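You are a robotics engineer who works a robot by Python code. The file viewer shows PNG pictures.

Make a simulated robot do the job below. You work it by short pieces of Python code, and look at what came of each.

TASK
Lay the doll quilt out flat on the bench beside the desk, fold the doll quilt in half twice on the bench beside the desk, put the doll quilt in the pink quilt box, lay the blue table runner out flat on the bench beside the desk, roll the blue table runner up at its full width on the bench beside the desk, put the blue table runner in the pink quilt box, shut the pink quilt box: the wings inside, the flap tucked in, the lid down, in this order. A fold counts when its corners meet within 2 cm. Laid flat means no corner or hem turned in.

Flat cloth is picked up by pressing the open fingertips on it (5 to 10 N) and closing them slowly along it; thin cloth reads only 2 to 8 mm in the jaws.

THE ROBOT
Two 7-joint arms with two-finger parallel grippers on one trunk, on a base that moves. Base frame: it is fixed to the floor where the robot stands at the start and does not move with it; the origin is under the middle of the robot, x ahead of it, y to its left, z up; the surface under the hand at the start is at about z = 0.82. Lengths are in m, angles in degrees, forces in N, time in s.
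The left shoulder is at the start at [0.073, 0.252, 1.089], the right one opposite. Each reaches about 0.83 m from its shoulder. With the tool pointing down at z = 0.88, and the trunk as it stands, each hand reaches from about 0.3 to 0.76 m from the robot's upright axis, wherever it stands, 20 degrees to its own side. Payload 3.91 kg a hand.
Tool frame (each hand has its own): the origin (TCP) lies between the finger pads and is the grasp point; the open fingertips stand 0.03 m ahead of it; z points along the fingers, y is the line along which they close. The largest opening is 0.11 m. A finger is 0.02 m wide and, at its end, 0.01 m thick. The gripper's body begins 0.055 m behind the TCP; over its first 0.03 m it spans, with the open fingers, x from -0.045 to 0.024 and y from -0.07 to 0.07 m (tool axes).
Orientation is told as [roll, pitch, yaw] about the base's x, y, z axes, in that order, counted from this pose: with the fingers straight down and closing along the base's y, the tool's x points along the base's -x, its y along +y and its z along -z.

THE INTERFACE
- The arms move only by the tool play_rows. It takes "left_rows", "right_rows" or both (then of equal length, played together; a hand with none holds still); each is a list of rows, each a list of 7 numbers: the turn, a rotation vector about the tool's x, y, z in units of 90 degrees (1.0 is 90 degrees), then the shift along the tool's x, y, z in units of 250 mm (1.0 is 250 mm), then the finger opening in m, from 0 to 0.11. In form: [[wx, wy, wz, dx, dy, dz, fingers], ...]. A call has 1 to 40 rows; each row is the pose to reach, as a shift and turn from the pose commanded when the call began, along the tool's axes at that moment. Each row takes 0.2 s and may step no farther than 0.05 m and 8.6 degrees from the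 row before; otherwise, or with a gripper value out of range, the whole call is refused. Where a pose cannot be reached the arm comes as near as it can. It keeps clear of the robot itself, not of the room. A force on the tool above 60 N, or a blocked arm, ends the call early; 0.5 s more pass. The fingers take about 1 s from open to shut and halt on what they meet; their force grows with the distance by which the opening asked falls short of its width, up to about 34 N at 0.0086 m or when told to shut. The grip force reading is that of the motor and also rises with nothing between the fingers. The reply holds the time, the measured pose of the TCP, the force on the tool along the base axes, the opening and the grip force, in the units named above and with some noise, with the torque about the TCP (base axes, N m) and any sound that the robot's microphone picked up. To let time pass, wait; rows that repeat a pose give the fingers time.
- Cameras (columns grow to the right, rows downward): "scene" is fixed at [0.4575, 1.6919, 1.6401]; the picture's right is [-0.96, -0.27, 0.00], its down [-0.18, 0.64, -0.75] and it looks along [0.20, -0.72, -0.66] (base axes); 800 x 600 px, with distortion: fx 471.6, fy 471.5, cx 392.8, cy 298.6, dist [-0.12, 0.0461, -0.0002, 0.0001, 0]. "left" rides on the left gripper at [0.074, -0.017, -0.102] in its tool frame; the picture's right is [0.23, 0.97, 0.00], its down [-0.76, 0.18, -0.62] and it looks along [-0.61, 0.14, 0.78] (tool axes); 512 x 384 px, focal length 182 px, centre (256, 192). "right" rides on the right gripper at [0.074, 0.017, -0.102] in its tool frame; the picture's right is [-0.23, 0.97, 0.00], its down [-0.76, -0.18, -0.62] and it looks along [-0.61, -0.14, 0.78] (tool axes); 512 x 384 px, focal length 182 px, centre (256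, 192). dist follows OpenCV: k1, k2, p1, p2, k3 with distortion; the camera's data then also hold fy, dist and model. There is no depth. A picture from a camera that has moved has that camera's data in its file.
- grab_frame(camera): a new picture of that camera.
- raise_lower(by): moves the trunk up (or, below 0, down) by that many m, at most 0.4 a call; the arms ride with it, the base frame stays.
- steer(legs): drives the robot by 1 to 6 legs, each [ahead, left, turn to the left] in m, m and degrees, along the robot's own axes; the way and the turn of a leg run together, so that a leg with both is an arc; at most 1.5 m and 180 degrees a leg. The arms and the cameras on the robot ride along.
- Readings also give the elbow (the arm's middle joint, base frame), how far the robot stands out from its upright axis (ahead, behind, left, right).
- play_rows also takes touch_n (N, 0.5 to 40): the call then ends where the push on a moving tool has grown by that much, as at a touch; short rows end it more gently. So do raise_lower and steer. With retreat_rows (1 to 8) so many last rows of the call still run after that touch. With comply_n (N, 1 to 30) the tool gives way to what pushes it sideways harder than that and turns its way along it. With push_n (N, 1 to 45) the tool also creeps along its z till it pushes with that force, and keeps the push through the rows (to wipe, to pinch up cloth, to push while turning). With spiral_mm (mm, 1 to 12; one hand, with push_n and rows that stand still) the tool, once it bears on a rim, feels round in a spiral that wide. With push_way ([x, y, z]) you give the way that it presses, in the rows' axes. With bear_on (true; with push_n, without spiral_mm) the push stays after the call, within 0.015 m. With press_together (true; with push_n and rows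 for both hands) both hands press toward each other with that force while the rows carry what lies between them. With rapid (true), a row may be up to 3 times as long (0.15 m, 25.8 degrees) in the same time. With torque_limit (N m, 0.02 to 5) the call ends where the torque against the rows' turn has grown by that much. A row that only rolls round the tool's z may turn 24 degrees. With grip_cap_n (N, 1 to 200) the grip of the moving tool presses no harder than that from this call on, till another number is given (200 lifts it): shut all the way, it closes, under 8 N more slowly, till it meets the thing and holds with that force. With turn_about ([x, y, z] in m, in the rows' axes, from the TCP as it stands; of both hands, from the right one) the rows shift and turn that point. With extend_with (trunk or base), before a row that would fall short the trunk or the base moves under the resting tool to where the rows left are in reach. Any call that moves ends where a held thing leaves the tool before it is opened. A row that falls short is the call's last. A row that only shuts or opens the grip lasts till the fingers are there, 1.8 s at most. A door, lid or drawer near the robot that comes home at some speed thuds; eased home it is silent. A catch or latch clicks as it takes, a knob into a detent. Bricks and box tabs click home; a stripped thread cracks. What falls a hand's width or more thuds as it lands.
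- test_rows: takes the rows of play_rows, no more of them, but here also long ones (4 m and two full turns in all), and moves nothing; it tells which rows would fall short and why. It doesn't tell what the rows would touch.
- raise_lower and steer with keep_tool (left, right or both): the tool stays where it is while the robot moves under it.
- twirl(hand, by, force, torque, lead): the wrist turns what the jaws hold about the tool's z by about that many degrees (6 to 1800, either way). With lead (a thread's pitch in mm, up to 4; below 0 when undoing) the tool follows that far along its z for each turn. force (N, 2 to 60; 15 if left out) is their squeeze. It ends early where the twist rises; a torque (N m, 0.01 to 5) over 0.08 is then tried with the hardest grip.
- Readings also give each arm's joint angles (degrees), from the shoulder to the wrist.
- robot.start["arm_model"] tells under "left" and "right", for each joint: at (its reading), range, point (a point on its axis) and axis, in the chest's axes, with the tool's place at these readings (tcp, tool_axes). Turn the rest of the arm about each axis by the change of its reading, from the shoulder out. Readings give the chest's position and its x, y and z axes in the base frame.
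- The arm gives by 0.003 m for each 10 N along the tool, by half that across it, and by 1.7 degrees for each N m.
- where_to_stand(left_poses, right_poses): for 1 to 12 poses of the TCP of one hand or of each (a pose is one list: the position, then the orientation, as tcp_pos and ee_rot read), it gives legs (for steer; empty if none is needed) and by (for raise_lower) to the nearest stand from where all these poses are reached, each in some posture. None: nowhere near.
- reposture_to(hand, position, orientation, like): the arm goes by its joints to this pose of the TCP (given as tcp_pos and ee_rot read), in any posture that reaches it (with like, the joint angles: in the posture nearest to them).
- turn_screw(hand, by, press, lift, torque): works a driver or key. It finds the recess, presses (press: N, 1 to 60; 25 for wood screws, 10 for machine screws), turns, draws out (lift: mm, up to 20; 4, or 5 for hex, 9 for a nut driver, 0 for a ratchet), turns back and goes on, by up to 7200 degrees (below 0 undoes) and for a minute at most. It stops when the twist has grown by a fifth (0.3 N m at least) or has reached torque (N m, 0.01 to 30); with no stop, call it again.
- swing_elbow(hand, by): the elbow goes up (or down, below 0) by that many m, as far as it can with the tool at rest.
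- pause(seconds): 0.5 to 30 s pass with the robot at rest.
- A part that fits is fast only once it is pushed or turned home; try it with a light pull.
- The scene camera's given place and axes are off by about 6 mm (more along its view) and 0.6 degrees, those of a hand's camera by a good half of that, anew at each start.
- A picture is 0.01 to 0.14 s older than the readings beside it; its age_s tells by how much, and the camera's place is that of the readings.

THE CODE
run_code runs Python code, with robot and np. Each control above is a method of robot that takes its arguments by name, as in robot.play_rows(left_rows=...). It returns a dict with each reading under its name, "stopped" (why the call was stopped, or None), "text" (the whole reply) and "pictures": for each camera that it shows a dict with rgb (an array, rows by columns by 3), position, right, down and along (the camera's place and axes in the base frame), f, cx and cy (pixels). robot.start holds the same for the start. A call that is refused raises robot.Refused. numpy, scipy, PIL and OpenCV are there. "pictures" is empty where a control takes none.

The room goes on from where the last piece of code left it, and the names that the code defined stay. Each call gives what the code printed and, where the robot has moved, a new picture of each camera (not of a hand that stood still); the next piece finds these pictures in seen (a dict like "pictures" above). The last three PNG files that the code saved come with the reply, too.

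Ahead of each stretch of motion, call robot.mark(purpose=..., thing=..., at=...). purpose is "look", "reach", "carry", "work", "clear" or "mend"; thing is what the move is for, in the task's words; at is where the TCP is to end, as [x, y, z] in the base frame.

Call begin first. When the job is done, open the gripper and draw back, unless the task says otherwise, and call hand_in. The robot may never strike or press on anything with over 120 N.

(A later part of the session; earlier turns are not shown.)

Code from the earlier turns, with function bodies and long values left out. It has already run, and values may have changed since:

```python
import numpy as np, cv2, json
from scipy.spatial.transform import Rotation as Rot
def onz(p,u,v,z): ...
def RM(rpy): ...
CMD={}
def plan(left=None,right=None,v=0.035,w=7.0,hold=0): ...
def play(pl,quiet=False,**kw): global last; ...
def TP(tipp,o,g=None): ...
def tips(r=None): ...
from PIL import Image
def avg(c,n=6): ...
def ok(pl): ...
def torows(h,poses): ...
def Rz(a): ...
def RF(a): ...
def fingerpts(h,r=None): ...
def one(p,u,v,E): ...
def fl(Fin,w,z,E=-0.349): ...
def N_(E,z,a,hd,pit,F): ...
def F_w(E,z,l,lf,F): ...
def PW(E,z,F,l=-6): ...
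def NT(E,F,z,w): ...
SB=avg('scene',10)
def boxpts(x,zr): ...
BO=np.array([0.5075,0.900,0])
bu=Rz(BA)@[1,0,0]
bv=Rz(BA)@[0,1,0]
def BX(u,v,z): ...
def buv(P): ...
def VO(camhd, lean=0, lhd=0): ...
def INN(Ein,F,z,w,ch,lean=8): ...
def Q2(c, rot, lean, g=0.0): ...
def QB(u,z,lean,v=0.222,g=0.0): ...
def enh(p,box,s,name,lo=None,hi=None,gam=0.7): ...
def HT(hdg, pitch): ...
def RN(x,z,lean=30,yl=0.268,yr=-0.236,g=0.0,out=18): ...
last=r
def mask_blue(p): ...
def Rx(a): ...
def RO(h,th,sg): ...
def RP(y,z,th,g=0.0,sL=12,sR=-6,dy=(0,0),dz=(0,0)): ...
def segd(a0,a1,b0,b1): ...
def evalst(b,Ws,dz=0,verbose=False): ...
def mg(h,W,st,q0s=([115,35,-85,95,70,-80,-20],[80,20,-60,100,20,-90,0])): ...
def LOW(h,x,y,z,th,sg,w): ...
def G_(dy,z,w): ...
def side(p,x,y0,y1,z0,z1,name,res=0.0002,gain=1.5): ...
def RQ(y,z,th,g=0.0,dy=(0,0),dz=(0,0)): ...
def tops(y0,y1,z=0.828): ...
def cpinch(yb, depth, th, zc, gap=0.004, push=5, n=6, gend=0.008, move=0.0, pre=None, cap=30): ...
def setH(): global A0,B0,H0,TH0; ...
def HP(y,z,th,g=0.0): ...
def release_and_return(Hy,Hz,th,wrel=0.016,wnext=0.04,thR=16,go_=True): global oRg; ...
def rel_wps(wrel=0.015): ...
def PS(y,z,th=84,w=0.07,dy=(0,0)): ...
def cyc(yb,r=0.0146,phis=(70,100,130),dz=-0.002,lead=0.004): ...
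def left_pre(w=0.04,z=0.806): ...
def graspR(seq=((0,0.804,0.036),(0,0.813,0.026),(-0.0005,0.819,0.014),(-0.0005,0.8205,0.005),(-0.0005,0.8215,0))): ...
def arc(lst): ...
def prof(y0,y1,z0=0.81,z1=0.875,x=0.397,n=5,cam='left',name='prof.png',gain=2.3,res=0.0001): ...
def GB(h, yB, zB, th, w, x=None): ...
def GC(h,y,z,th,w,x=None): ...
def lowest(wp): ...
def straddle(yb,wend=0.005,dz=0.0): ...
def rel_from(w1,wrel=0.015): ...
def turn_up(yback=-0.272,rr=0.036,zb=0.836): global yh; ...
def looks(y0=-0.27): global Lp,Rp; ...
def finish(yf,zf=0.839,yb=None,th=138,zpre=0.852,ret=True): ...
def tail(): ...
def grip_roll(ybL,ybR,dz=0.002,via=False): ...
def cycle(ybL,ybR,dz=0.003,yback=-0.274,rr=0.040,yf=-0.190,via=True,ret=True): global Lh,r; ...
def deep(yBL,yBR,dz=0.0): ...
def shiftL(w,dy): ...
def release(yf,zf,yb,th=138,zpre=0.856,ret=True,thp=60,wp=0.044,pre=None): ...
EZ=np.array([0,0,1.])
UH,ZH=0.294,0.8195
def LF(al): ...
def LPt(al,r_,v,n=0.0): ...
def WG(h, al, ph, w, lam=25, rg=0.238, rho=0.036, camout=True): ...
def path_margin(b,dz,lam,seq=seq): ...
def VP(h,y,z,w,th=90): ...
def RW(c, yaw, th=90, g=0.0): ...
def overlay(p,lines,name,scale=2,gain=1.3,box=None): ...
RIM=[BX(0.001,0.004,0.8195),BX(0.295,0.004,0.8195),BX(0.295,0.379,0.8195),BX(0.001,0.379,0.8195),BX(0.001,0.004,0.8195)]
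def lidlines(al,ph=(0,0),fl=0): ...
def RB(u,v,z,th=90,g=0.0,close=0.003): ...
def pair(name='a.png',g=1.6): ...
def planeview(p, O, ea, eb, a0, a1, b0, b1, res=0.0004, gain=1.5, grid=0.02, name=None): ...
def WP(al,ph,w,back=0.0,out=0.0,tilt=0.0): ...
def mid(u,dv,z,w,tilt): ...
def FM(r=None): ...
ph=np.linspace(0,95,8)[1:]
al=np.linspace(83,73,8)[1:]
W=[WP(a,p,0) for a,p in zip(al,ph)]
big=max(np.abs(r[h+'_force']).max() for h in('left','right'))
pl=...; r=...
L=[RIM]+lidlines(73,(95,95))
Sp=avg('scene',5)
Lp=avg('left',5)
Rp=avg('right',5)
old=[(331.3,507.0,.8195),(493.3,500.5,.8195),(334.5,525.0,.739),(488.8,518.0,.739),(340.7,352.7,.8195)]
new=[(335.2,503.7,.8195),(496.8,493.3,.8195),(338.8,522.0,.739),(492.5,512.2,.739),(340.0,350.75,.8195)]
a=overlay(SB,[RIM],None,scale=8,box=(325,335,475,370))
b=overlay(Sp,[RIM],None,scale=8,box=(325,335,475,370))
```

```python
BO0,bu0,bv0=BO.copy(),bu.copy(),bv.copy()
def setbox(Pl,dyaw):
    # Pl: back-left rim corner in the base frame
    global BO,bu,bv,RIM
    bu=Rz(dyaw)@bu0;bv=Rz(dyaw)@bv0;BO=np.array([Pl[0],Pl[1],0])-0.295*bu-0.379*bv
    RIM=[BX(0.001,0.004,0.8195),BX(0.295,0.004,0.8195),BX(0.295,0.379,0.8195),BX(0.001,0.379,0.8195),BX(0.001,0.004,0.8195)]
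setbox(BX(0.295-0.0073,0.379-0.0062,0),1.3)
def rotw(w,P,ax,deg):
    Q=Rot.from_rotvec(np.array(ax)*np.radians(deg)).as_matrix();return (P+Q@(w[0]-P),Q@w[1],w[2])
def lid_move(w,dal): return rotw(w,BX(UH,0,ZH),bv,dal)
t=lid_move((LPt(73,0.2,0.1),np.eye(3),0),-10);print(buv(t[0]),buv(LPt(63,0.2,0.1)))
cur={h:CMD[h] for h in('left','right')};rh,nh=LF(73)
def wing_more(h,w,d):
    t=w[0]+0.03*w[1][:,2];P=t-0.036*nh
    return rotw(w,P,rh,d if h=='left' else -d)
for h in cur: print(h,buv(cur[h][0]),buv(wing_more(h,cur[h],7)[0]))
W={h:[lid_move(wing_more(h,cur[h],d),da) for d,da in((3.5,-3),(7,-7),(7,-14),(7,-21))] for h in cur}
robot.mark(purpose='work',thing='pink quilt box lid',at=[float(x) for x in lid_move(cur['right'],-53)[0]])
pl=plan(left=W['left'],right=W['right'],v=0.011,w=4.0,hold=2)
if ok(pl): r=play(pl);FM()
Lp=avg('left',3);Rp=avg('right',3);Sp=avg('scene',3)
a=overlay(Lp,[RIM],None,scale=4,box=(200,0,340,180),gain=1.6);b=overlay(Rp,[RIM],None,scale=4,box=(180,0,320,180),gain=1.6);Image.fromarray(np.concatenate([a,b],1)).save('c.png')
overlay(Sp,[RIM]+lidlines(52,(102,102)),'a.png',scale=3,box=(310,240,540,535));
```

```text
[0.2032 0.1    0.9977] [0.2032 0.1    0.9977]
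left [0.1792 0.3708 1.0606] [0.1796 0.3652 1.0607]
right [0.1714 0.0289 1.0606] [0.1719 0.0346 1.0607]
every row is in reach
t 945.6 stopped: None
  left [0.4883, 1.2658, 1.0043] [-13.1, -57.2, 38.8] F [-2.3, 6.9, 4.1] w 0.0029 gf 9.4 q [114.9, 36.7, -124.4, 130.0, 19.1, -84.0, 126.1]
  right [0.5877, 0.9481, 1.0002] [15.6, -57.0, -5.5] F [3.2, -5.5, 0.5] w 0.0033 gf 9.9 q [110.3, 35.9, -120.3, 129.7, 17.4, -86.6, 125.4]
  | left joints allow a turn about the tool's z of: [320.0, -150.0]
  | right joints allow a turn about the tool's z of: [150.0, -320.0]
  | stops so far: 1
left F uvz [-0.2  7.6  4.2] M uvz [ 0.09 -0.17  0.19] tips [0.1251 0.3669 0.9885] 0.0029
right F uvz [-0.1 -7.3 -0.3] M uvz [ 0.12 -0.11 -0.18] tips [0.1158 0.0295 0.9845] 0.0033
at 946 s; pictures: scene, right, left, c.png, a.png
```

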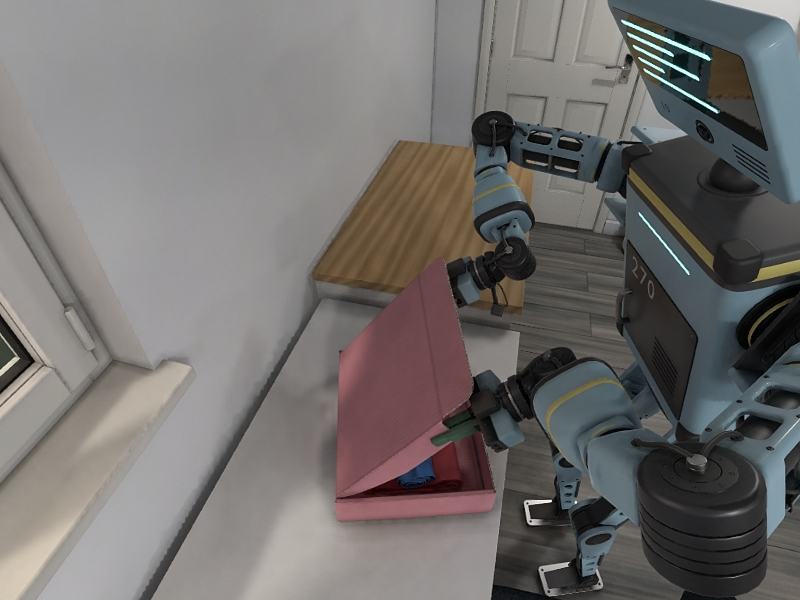

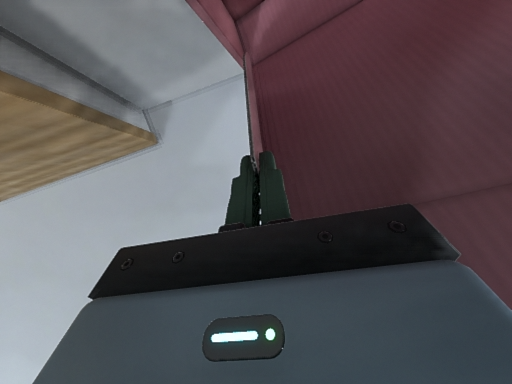

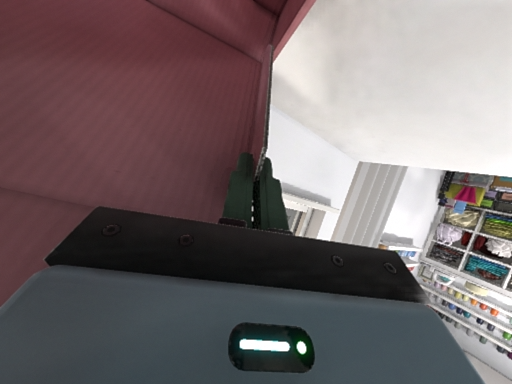

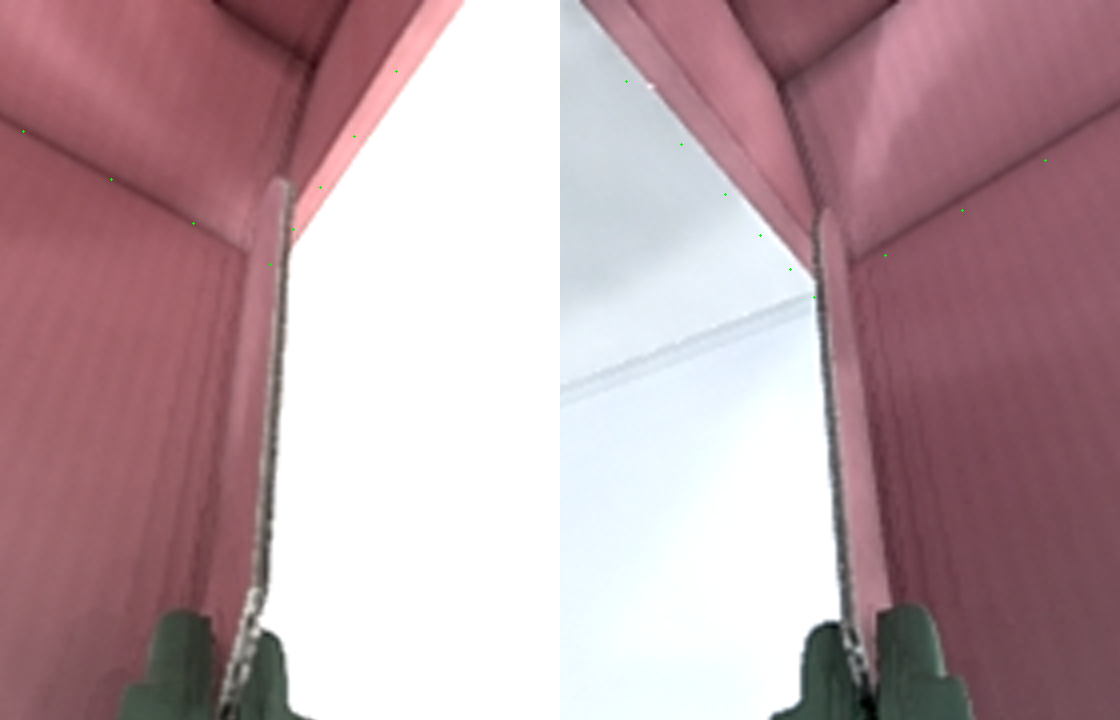

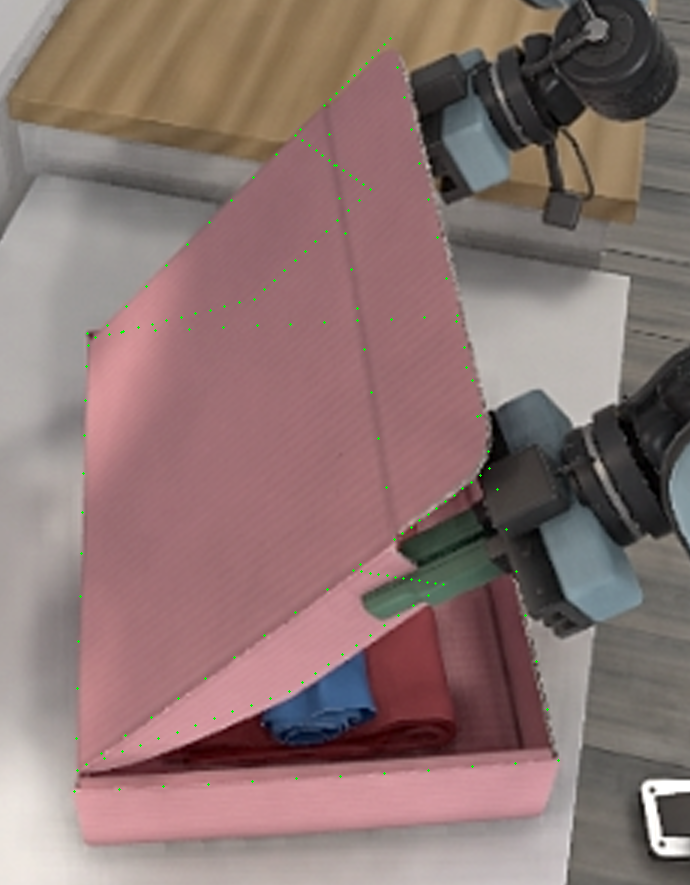

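```python
cur={h:CMD[h] for h in('left','right')}
W={h:[lid_move(cur[h],-d) for d in(7,14,20,25,30)] for h in cur}
for h in W:
    p,o,_=W[h][-1];print(h,'cam',buv(p+o@[0.074,0,-0.102]),'tips',buv(p+0.03*o[:,2]),'body',buv(p+o@[0.024,0,-0.055]))
pl=plan(left=W['left'][:2],right=W['right'][:2],v=0.011,w=4.0,hold=1)
if ok(pl): r=play(pl,quiet=True);FM()
if r['stopped'] is None and max(abs(r[h+'_force'][2]) for h in W)<9:
    pl=plan(left=W['left'][2:],right=W['right'][2:],v=0.011,w=4.0,hold=2)
    if ok(pl): r=play(pl);FM()
Lp=avg('left',3);Rp=avg('right',3);Sp=avg('scene',3)
a=overlay(Lp,[RIM],None,scale=4,box=(200,0,340,180),gain=1.8);b=overlay(Rp,[RIM],None,scale=4,box=(180,0,320,180),gain=1.8);Image.fromarray(np.concatenate([a,b],1)).save('c.png')
overlay(Sp,[RIM]+lidlines(22,(102,102)),'a.png',scale=3,box=(310,280,590,535));
```

```text
left cam [-0.0694  0.3461  0.8136] tips [0.0645 0.3669 0.8812] body [-0.021   0.3577  0.861 ]
right cam [-0.0737  0.059   0.8086] tips [0.0596 0.032  0.8751] body [-0.0257  0.0443  0.8554]
every row is in reach
left F uvz [1.2 7.2 3.7] M uvz [-0.03 -0.14  0.08] tips [0.0901 0.3694 0.9438] 0.0029
right F uvz [ 1.3 -7.  -1. ] M uvz [ 0.1  -0.11 -0.16] tips [0.08   0.0304 0.9366] 0.0033
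every row is in reach
t 949.9 stopped: None
  left [0.426, 1.2465, 0.8837] [-78.7, -79.4, 101.4] F [-0.6, 6.6, 2.6] w 0.0029 gf 9.2 q [70.2, 35.5, -119.1, 114.8, -44.5, -102.6, 127.0]
  right [0.526, 0.9273, 0.8758] [81.8, -77.3, -68.1] F [1.8, -6.6, -0.4] w 0.0029 gf 10.0 q [69.6, 33.1, -119.7, 112.7, -44.7, -103.0, 129.6]
  | left joints allow a turn about the tool's z of: [310.0, -60.0]
  | right joints allow a turn about the tool's z of: [50.0, -320.0]
  | stops so far: 1
left F uvz [1.2 6.5 2.3] M uvz [-0.06  0.04  0.11] tips [0.0644 0.3689 0.8826] 0.0029
right F uvz [-0.6 -7.   0.3] M uvz [ 0.18 -0.16 -0.21] tips [0.0551 0.03   0.8749] 0.0029
at 950 s; pictures: scene, right, left, c.png, a.png
```

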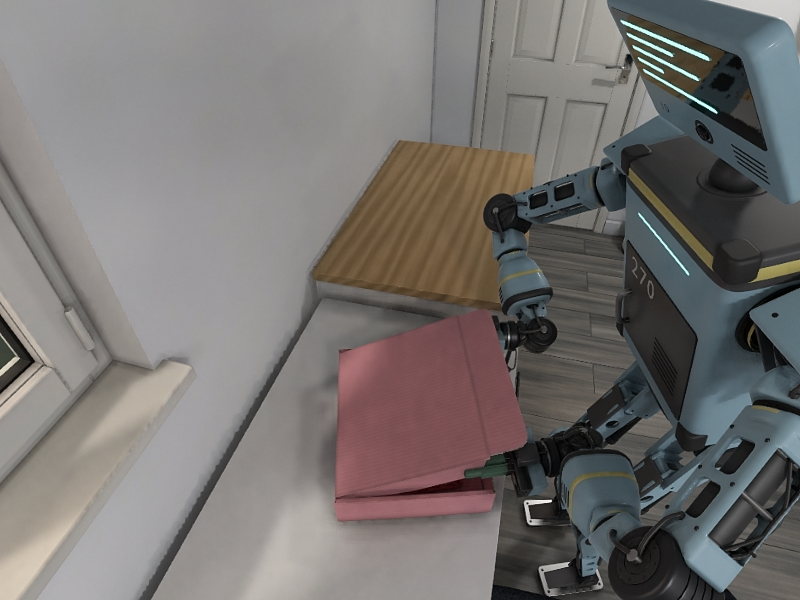

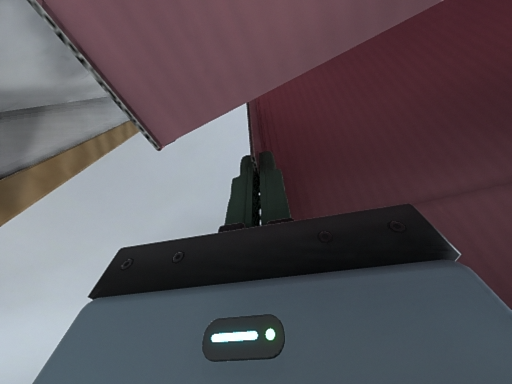

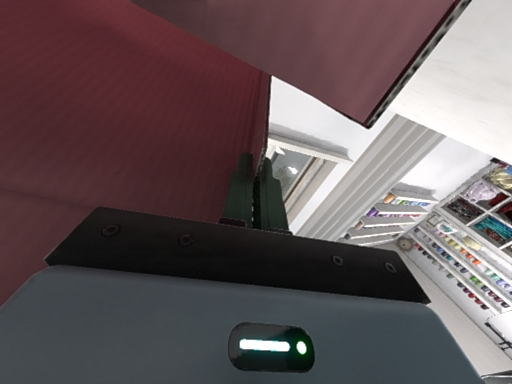

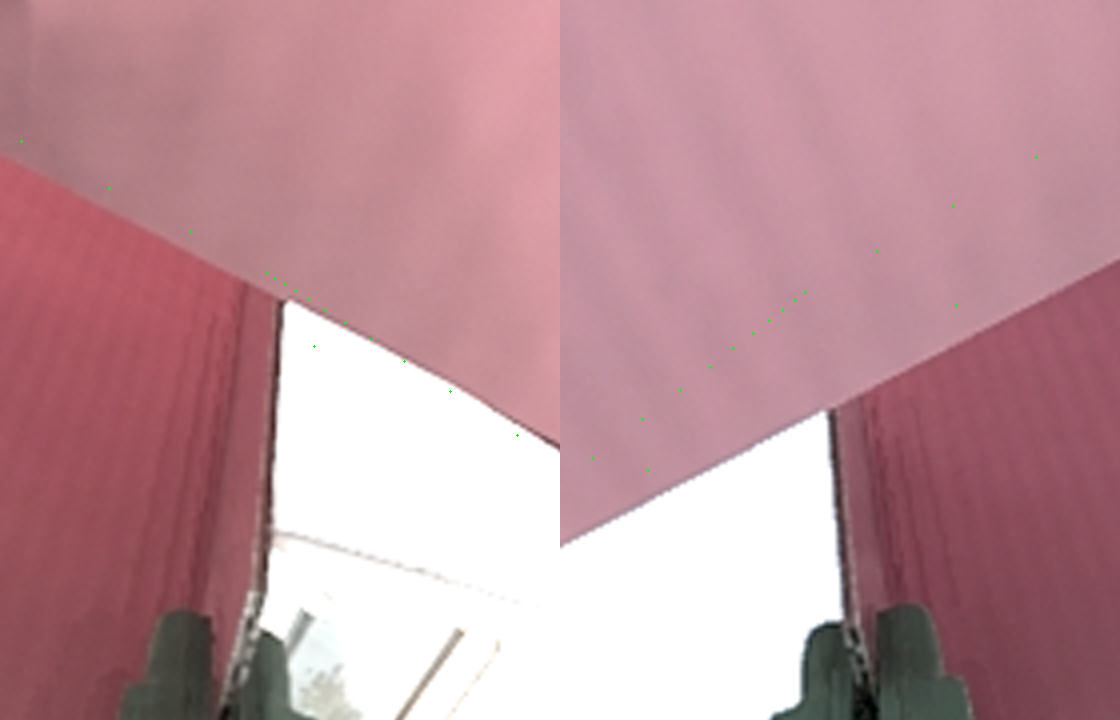

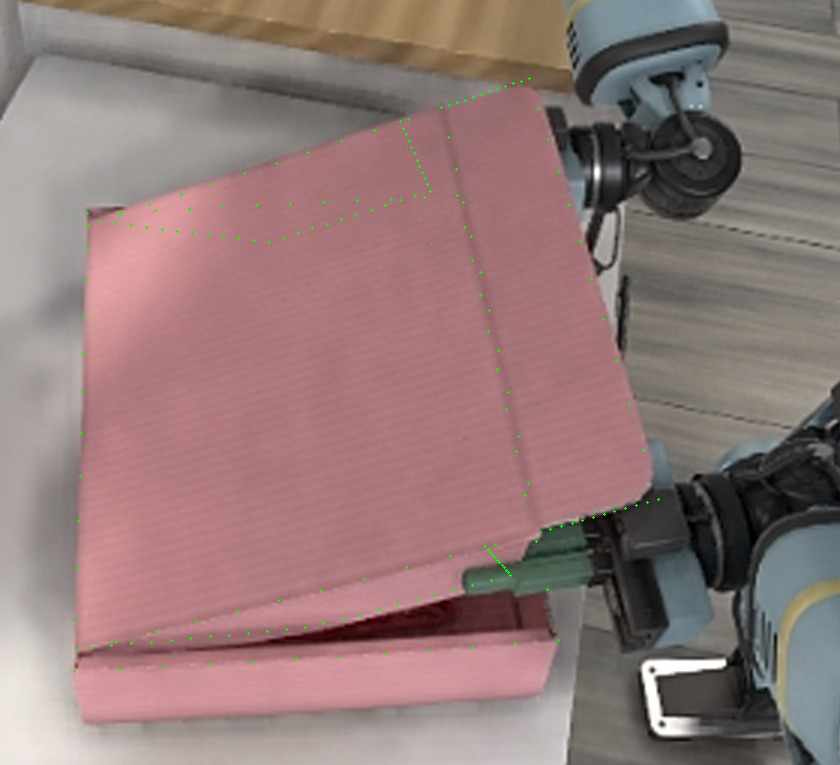

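```python
LL=0.287
def FG(al,ph,w,vt=0.035,rho=0.040,dn=0.0,yaw=0.0):
    rh,nh=LF(al);p=np.radians(ph);f=np.cos(p)*rh+np.sin(p)*nh;m=-np.sin(p)*rh+np.cos(p)*nh
    o=Rz(yaw)@np.stack([-f,np.cross(bv,-f),bv],1);return TP(LPt(al,LL,vt)+rho*f+dn*m,o,w)
p,o,_=CMD['right'];t=p+0.03*o[:,2]
w1=TP(t-0.005*bv,o,0.017);w2=TP(t-0.007*bv-0.050*o[:,2],o,0.018)
e=FG(22,0,0.045,vt=-0.02)
o3=Rot.from_matrix([o,e[1]]);from scipy.spatial.transform import Slerp
om=Slerp([0,1],o3)(0.4).as_matrix()
w3=TP(BX(-0.012,-0.035,0.888),om,0.03)
Wr=[w1,w2,w3,e]
for w in Wr: print(buv(w[0]+0.03*w[1][:,2]),'cam',buv(w[0]+w[1]@[0.074,0.017,-0.102]),'wrist',buv(w[0]-0.19*w[1][:,2]))
full=Wr+[FG(22,0,0.0),FG(22,30,0),FG(20,60,0),FG(17,90,0),FG(17,90,0,vt=-0.03)]
print(robot.test_rows(right_rows=torows('right',full))['text'])
pl=plan(right=Wr,v=[0.003,0.014,0.018,0.02],w=7.0);print(len(pl['right']));ok(pl)
# clearance of the hand to the flap and the box along the way
def handpts(w):
    p,o,g=w;P=[[x,y,z] for x in(-0.06,-0.045,0.024) for y in(-0.07,0,0.07) for z in(-0.055,-0.085) if not(x==-0.06 and y!=0)]+[[x,s*(g/2+0.014),z] for x in(-0.012,0.012) for s in(1,-1) for z in(0.03,0,-0.03)]+[[0.085,0.017,-0.1]]
    return p+np.array(P)@o.T
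rh,nh=LF(22)
for w in pl['right'][::2]:
    Q=handpts(w)-BX(UH,0,ZH);r_,v_,n_=Q@rh,Q@bv,Q@nh
    d=np.sqrt(np.maximum(r_-0.357,0)**2+np.maximum(0.014-v_,0)**2+n_**2);print(round(d.min(),3),round(handpts(w)[:,2].min(),3),end=' | ')
```

```text
[0.0596 0.027  0.8751] cam [-0.0721  0.0705  0.8122] wrist [-0.1594  0.0456  0.8848]
[0.0098 0.0293 0.8773] cam [-0.1219  0.0727  0.8144] wrist [-0.2092  0.0479  0.887 ]
[-0.012 -0.035  0.888] cam [-0.0991 -0.0964  0.7792] wrist [-0.1925 -0.1455  0.8279]
[-0.0092 -0.02    0.942 ] cam [ 0.0531 -0.152   0.8985] wrist [-0.0092 -0.24    0.942 ]
every row is in reach
24
every row is in reach
0.007 0.801 | 0.011 0.802 | 0.023 0.803 | 0.037 0.795 | 0.041 0.782 | 0.047 0.773 | 0.06 0.77 | 0.055 0.783 | 0.051 0.8 | 0.049 0.823 | 0.049 0.841 | 0.049 0.858 |
at 950 s; pictures: scene
```

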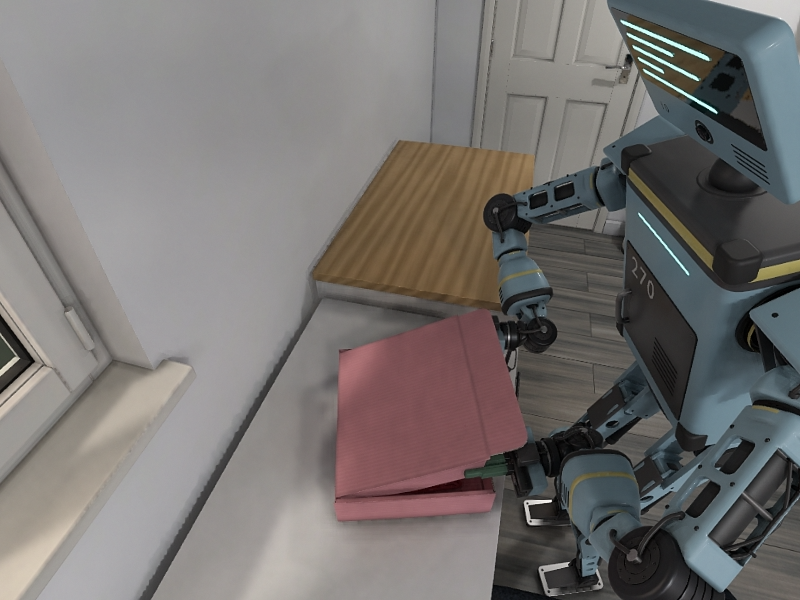

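```python
om=Rz(42)@o@Rz(-24)
w3=TP(BX(-0.012,-0.036,0.905),om,0.032);Wr=[w1,w2,w3,e]
for w in Wr: print(buv(w[0]+0.03*w[1][:,2]),'cam',buv(w[0]+w[1]@[0.074,0.017,-0.102]),'wrist',buv(w[0]-0.19*w[1][:,2]))
pl=plan(right=Wr,v=[0.003,0.014,0.018,0.02],w=7.0);print(len(pl['right']))
dm=[]
for w in pl['right']:
    Q=handpts(w)-BX(UH,0,ZH);r_,v_,n_=Q@rh,Q@bv,Q@nh
    dm.append(np.sqrt(np.maximum(r_-0.357,0)**2+np.maximum(0.014-v_,0)**2+n_**2).min())
print(np.round(dm,3))
robot.mark(purpose='reach',thing='pink quilt box flap',at=[float(x) for x in FG(22,0,0)[0]])
if min(dm)>0.005 and ok(pl): r=play(pl);FM()
Rp=avg('right',4);Sp=avg('scene',3)
overlay(Rp,[RIM]+lidlines(22,(92,92)),'b.png',gain=1.5)
overlay(Sp,[RIM]+lidlines(22,(102,92)),'a.png',scale=3,box=(310,260,590,535));
```

```text
[0.0596 0.027  0.8751] cam [-0.0721  0.0705  0.8122] wrist [-0.1594  0.0456  0.8848]
[0.0098 0.0293 0.8773] cam [-0.1219  0.0727  0.8144] wrist [-0.2092  0.0479  0.887 ]
[-0.012 -0.036  0.905] cam [-0.1206 -0.1165  0.835 ] wrist [-0.1872 -0.1687  0.9147]
[-0.0092 -0.02    0.942 ] cam [ 0.0531 -0.152   0.8985] wrist [-0.0092 -0.24    0.942 ]
25
[0.007 0.007 0.011 0.016 0.023 0.033 0.035 0.034 0.034 0.034 0.034 0.036
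 0.039 0.045 0.043 0.042 0.042 0.042 0.042 0.043 0.044 0.045 0.047 0.048
 0.05 ]
every row is in reach
t 955.4 stopped: None
  left [0.4261, 1.2436, 0.8837] [-78.1, -80.0, 100.2] F [0.8, -0.2, 0.4] w 0.0029 gf 10.0 q [70.3, 35.2, -119.3, 114.7, -44.7, -102.3, 126.5]
  right [0.5165, 0.8367, 0.9401] [-89.7, -21.2, -161.4] F [-0.9, -0.1, 0.2] w 0.0453 gf 0.0 q [95.2, 62.4, -128.5, 93.5, -162.5, -65.8, 147.9]
  | right joints allow a turn about the tool's z of: [30.0, -320.0]
  | stops so far: 1
left F uvz [ 0.7 -0.4  0.4] M uvz [ 0.08 -0.13 -0.15] tips [0.0636 0.3658 0.8826] 0.0029
right F uvz [-0.9  0.2  0.2] M uvz [ 0.03 -0.02 -0.02] tips [-0.013 -0.02   0.94 ] 0.0453
at 955 s; pictures: scene, right, b.png, a.png
```

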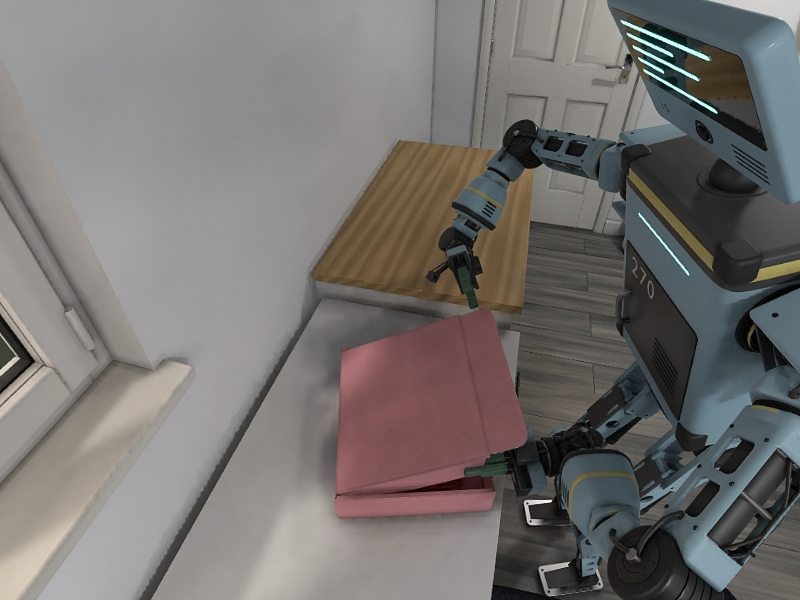

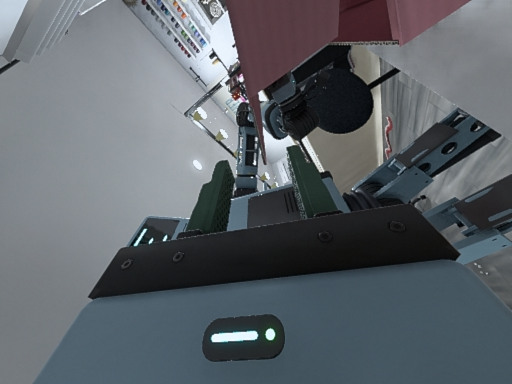

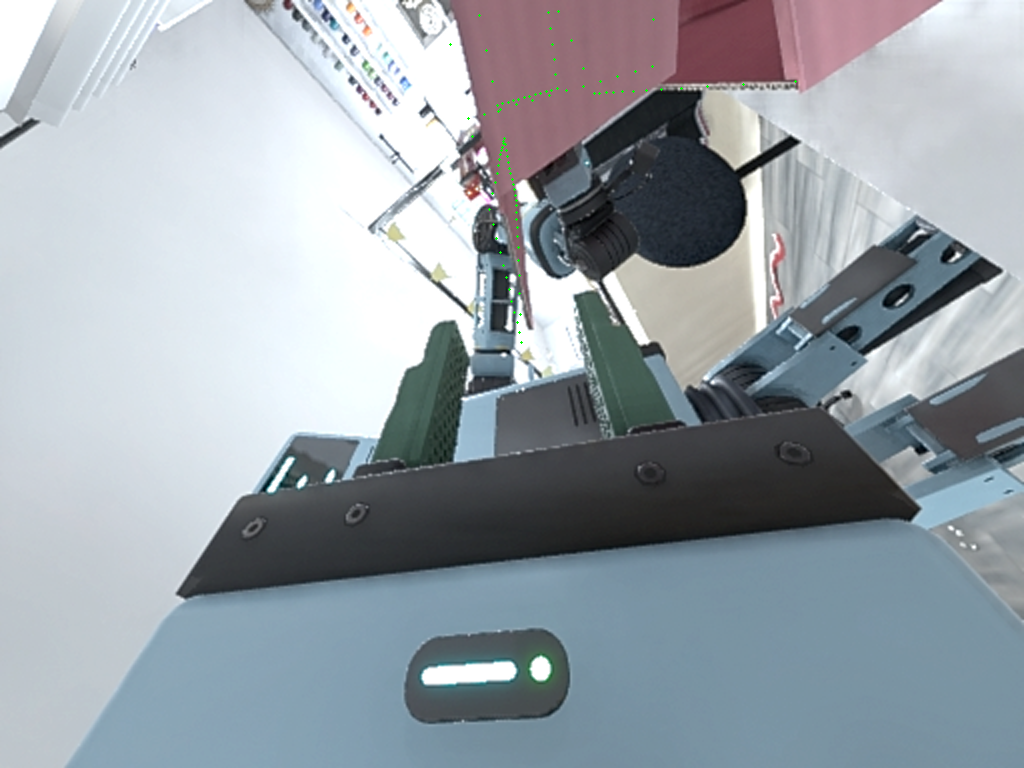

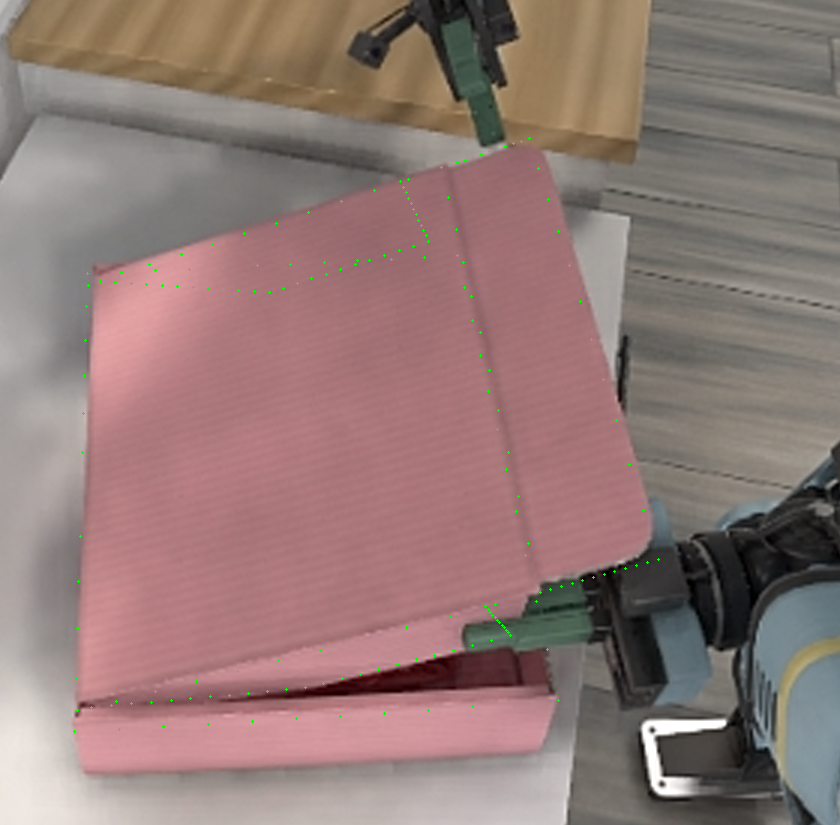

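```python
a=planeview(Rp,BX(0,0.012,0),bu,EZ,-0.06,0.12,0.80,0.98,res=0.0002,grid=0.01,gain=1.6,name='b.png')
print(buv(np.array(Rp['position'])))
a=planeview(Sp,LPt(22,0,0,-0.0015),LF(22)[0],bv,-0.03,0.39,-0.03,0.41,res=0.0005,grid=0.02,gain=1.3,name='a.png')
a=overlay(Sp,[RIM],None,scale=6,box=(320,470,510,535));b=overlay(Sp,[RIM],None,scale=6,box=(320,320,510,365));Image.fromarray(np.concatenate([b,a],0)).save('c.png')
```

```text
[ 0.0503 -0.1522  0.8993]
at 955 s; pictures: b.png, a.png, c.png
```

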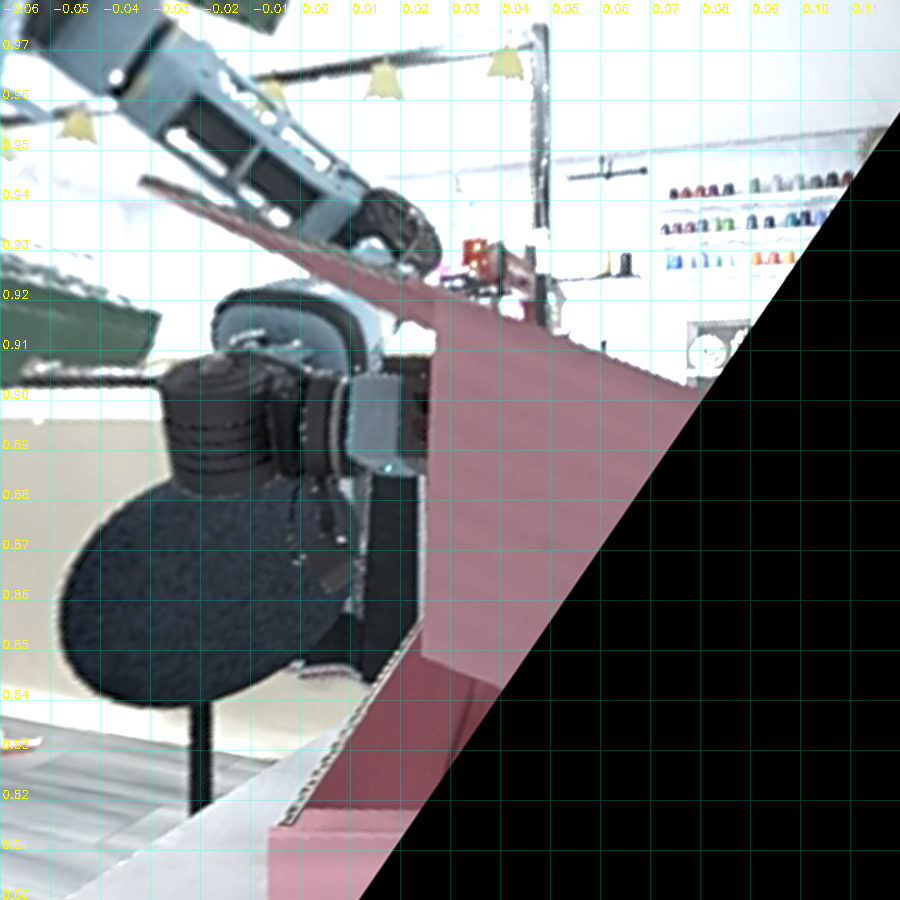

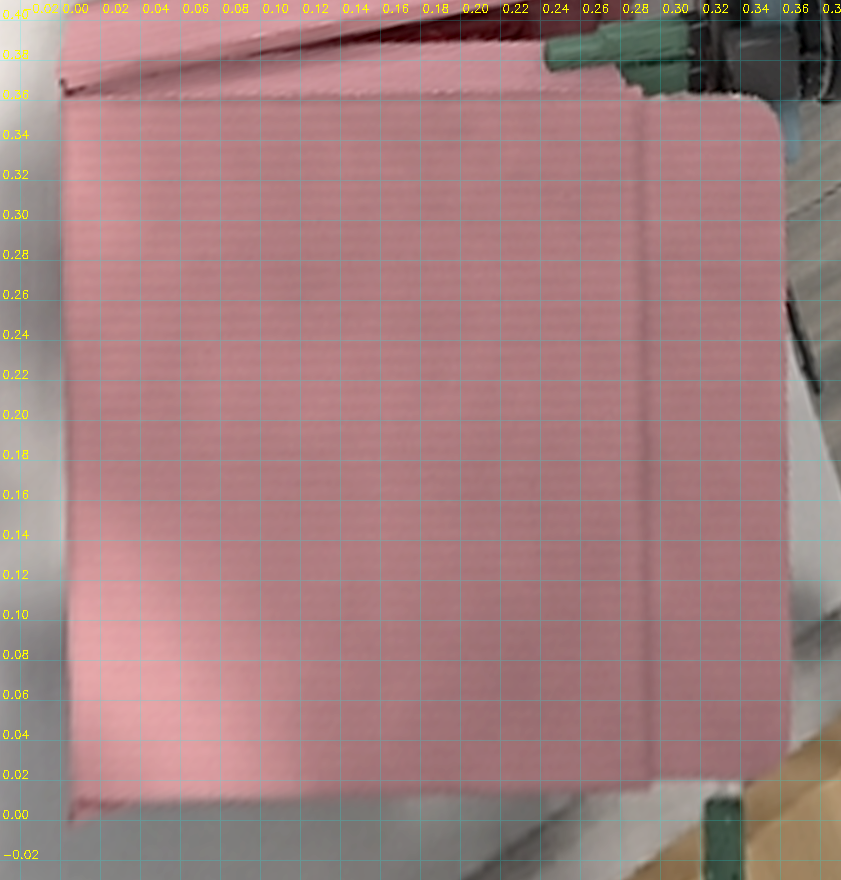

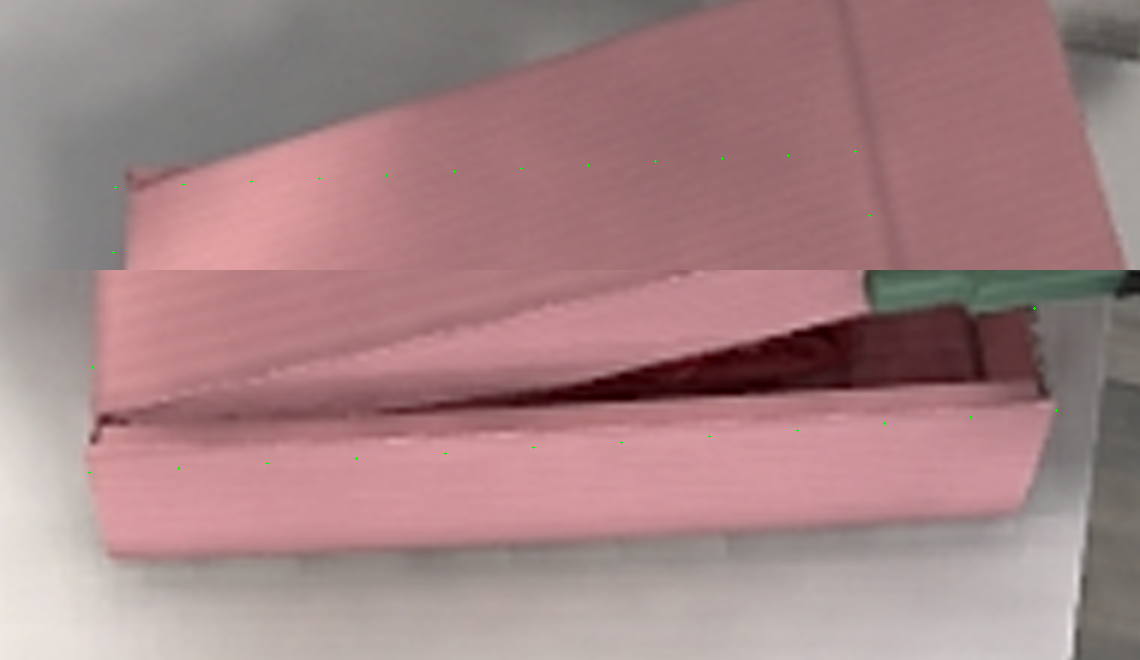

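```python
pl_=onz(Sp,334.7-.5,500.0-.5,0.8195);pf_=onz(Sp,495.5-.5,492.3-.5,0.8195);pr_=onz(Sp,341.3-.5,348.3-.5,0.8195)
print(buv(pl_),buv(pf_),buv(pr_))
d=pl_-pf_;y1=np.degrees(np.arctan2(d[1],d[0]))-17.67;d=pl_-pr_;y2=np.degrees(np.arctan2(d[1],d[0]))-107.67;print(y1,y2)
setbox(pl_+0.0009*bu+0.0003*bv,0.35)
LL=0.289
a=planeview(Sp,LPt(21.6,0,0,-0.0015),LF(21.6)[0],bv,-0.03,0.39,-0.03,0.41,res=0.0005,grid=0.02,gain=1.3,name='a.png')
a=overlay(Rp,[RIM]+lidlines(21.6,(92,90)),'b.png',scale=5,box=(215,0,420,200),gain=1.6)
print(buv(tips()['left']),buv(tips()['right']))
```

```text
[0.2957 0.3718 0.8195] [0.0018 0.3767 0.8195] [ 0.2905 -0.0053  0.8195]
0.3354610389896102 0.5066677440777454
[0.0621 0.3688 0.8826] [-0.0081 -0.0181  0.94  ]
at 955 s; pictures: a.png, b.png
```

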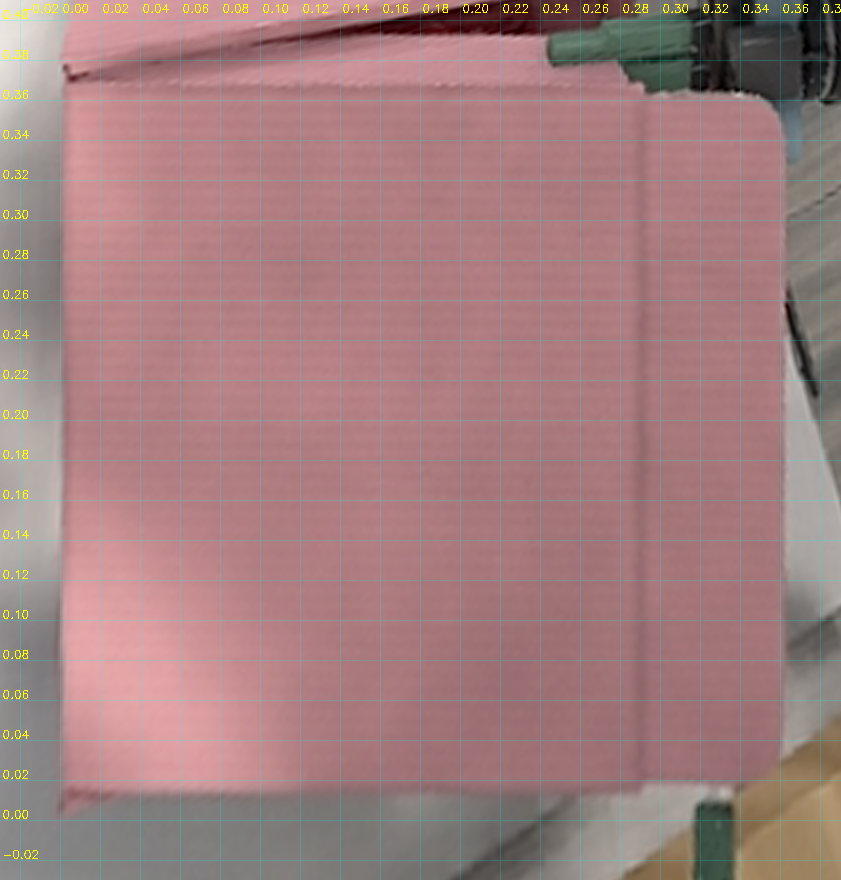

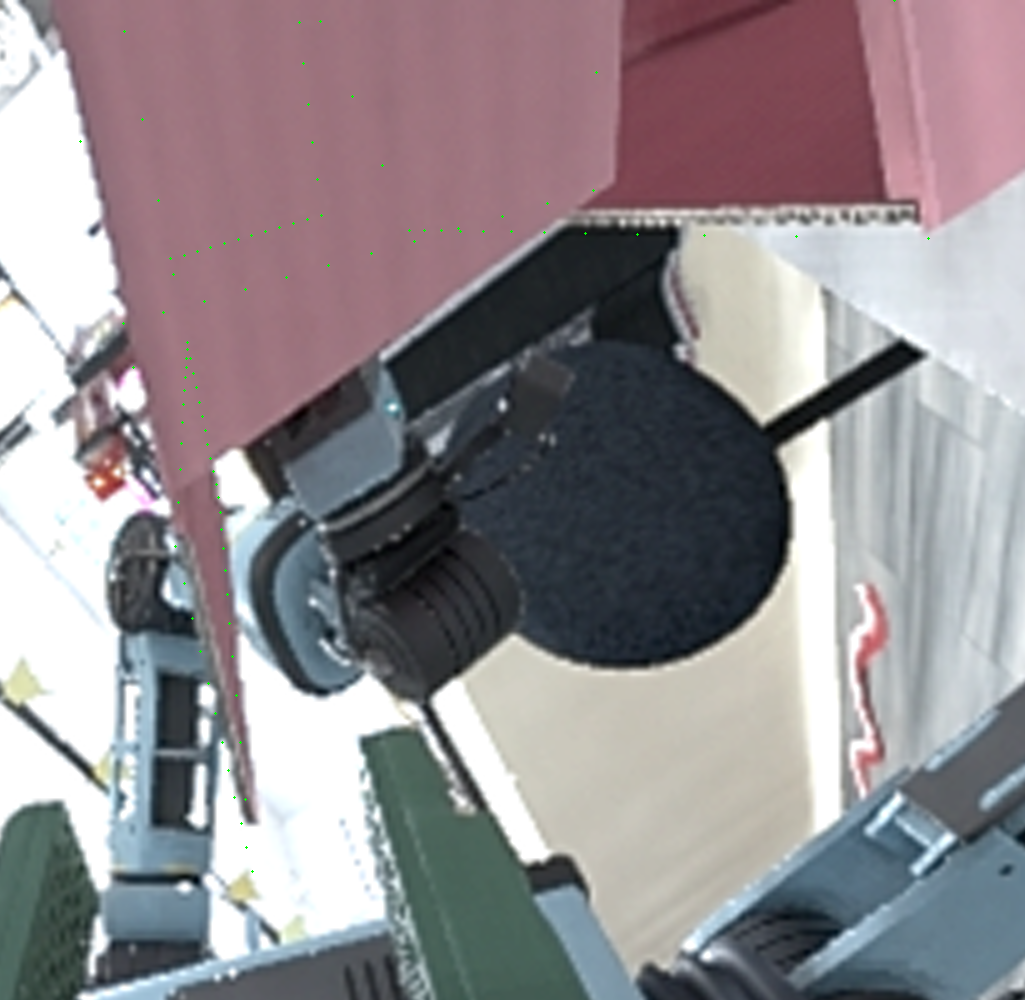

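```python
OFFR=0.0035*bu+0.0015*EZ
def FGo(al,ph,w,vt=0.0345,rho=0.042,dn=0.0):
    p,o,g=FG(al,ph,w,vt,rho,dn);return (p+OFFR,o,g)
print(robot.test_rows(right_rows=torows('right',[FGo(21.4,0,0),FGo(21,30,0),FGo(20,60,0),FGo(18,85,0),FGo(16,104,0),FGo(10.5,104,0),FGo(10.5,104,0,vt=-0.02)]))['text'])
Wr=[FGo(21.4,0,0.024),FGo(21.4,0,0.008),FGo(21.4,0,0.0)]
pl=plan(right=Wr,v=[0.011,0.003,0.003],w=5.0,hold=2);print(len(pl['right']))
if ok(pl): r=play(pl,grip_cap_n=200);FM()
Rp=avg('right',3);Sp=avg('scene',3)
a=planeview(Sp,LPt(21.6,0,0,-0.0015),LF(21.6)[0],bv,0.2,0.39,-0.05,0.1,res=0.00025,grid=0.01,gain=1.3,name='a.png')
a=overlay(Rp,[RIM]+lidlines(21.4,(92,90)),'b.png',scale=4,box=(190,0,430,230),gain=1.6)
```

```text
every row is in reach
9
every row is in reach
t 957.8 stopped: None
  left [0.4259, 1.2436, 0.8832] [-78.7, -80.0, 100.8] F [0.7, -1.1, 0.8] w 0.0029 gf 9.3 q [70.2, 35.2, -119.4, 114.5, -44.8, -102.3, 126.5]
  right [0.492, 0.8833, 0.941] [-89.9, -20.7, -162.0] F [-0.6, -0.3, 1.9] w 0.0021 gf 33.9 q [93.2, 59.6, -126.4, 99.8, -159.2, -56.8, 143.8]
  | right joints allow a turn about the tool's z of: [40.0, -320.0]
  | stops so far: 1
left F uvz [ 0.1 -1.6  0.3] M uvz [ 0.14 -0.13 -0.16] tips [0.0619 0.3689 0.8822] 0.0029
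right F uvz [-0.4  0.   1.3] M uvz [ 0.08  0.01 -0.02] tips [-0.0166  0.0338  0.941 ] 0.0021
at 958 s; pictures: scene, right, a.png, b.png
```

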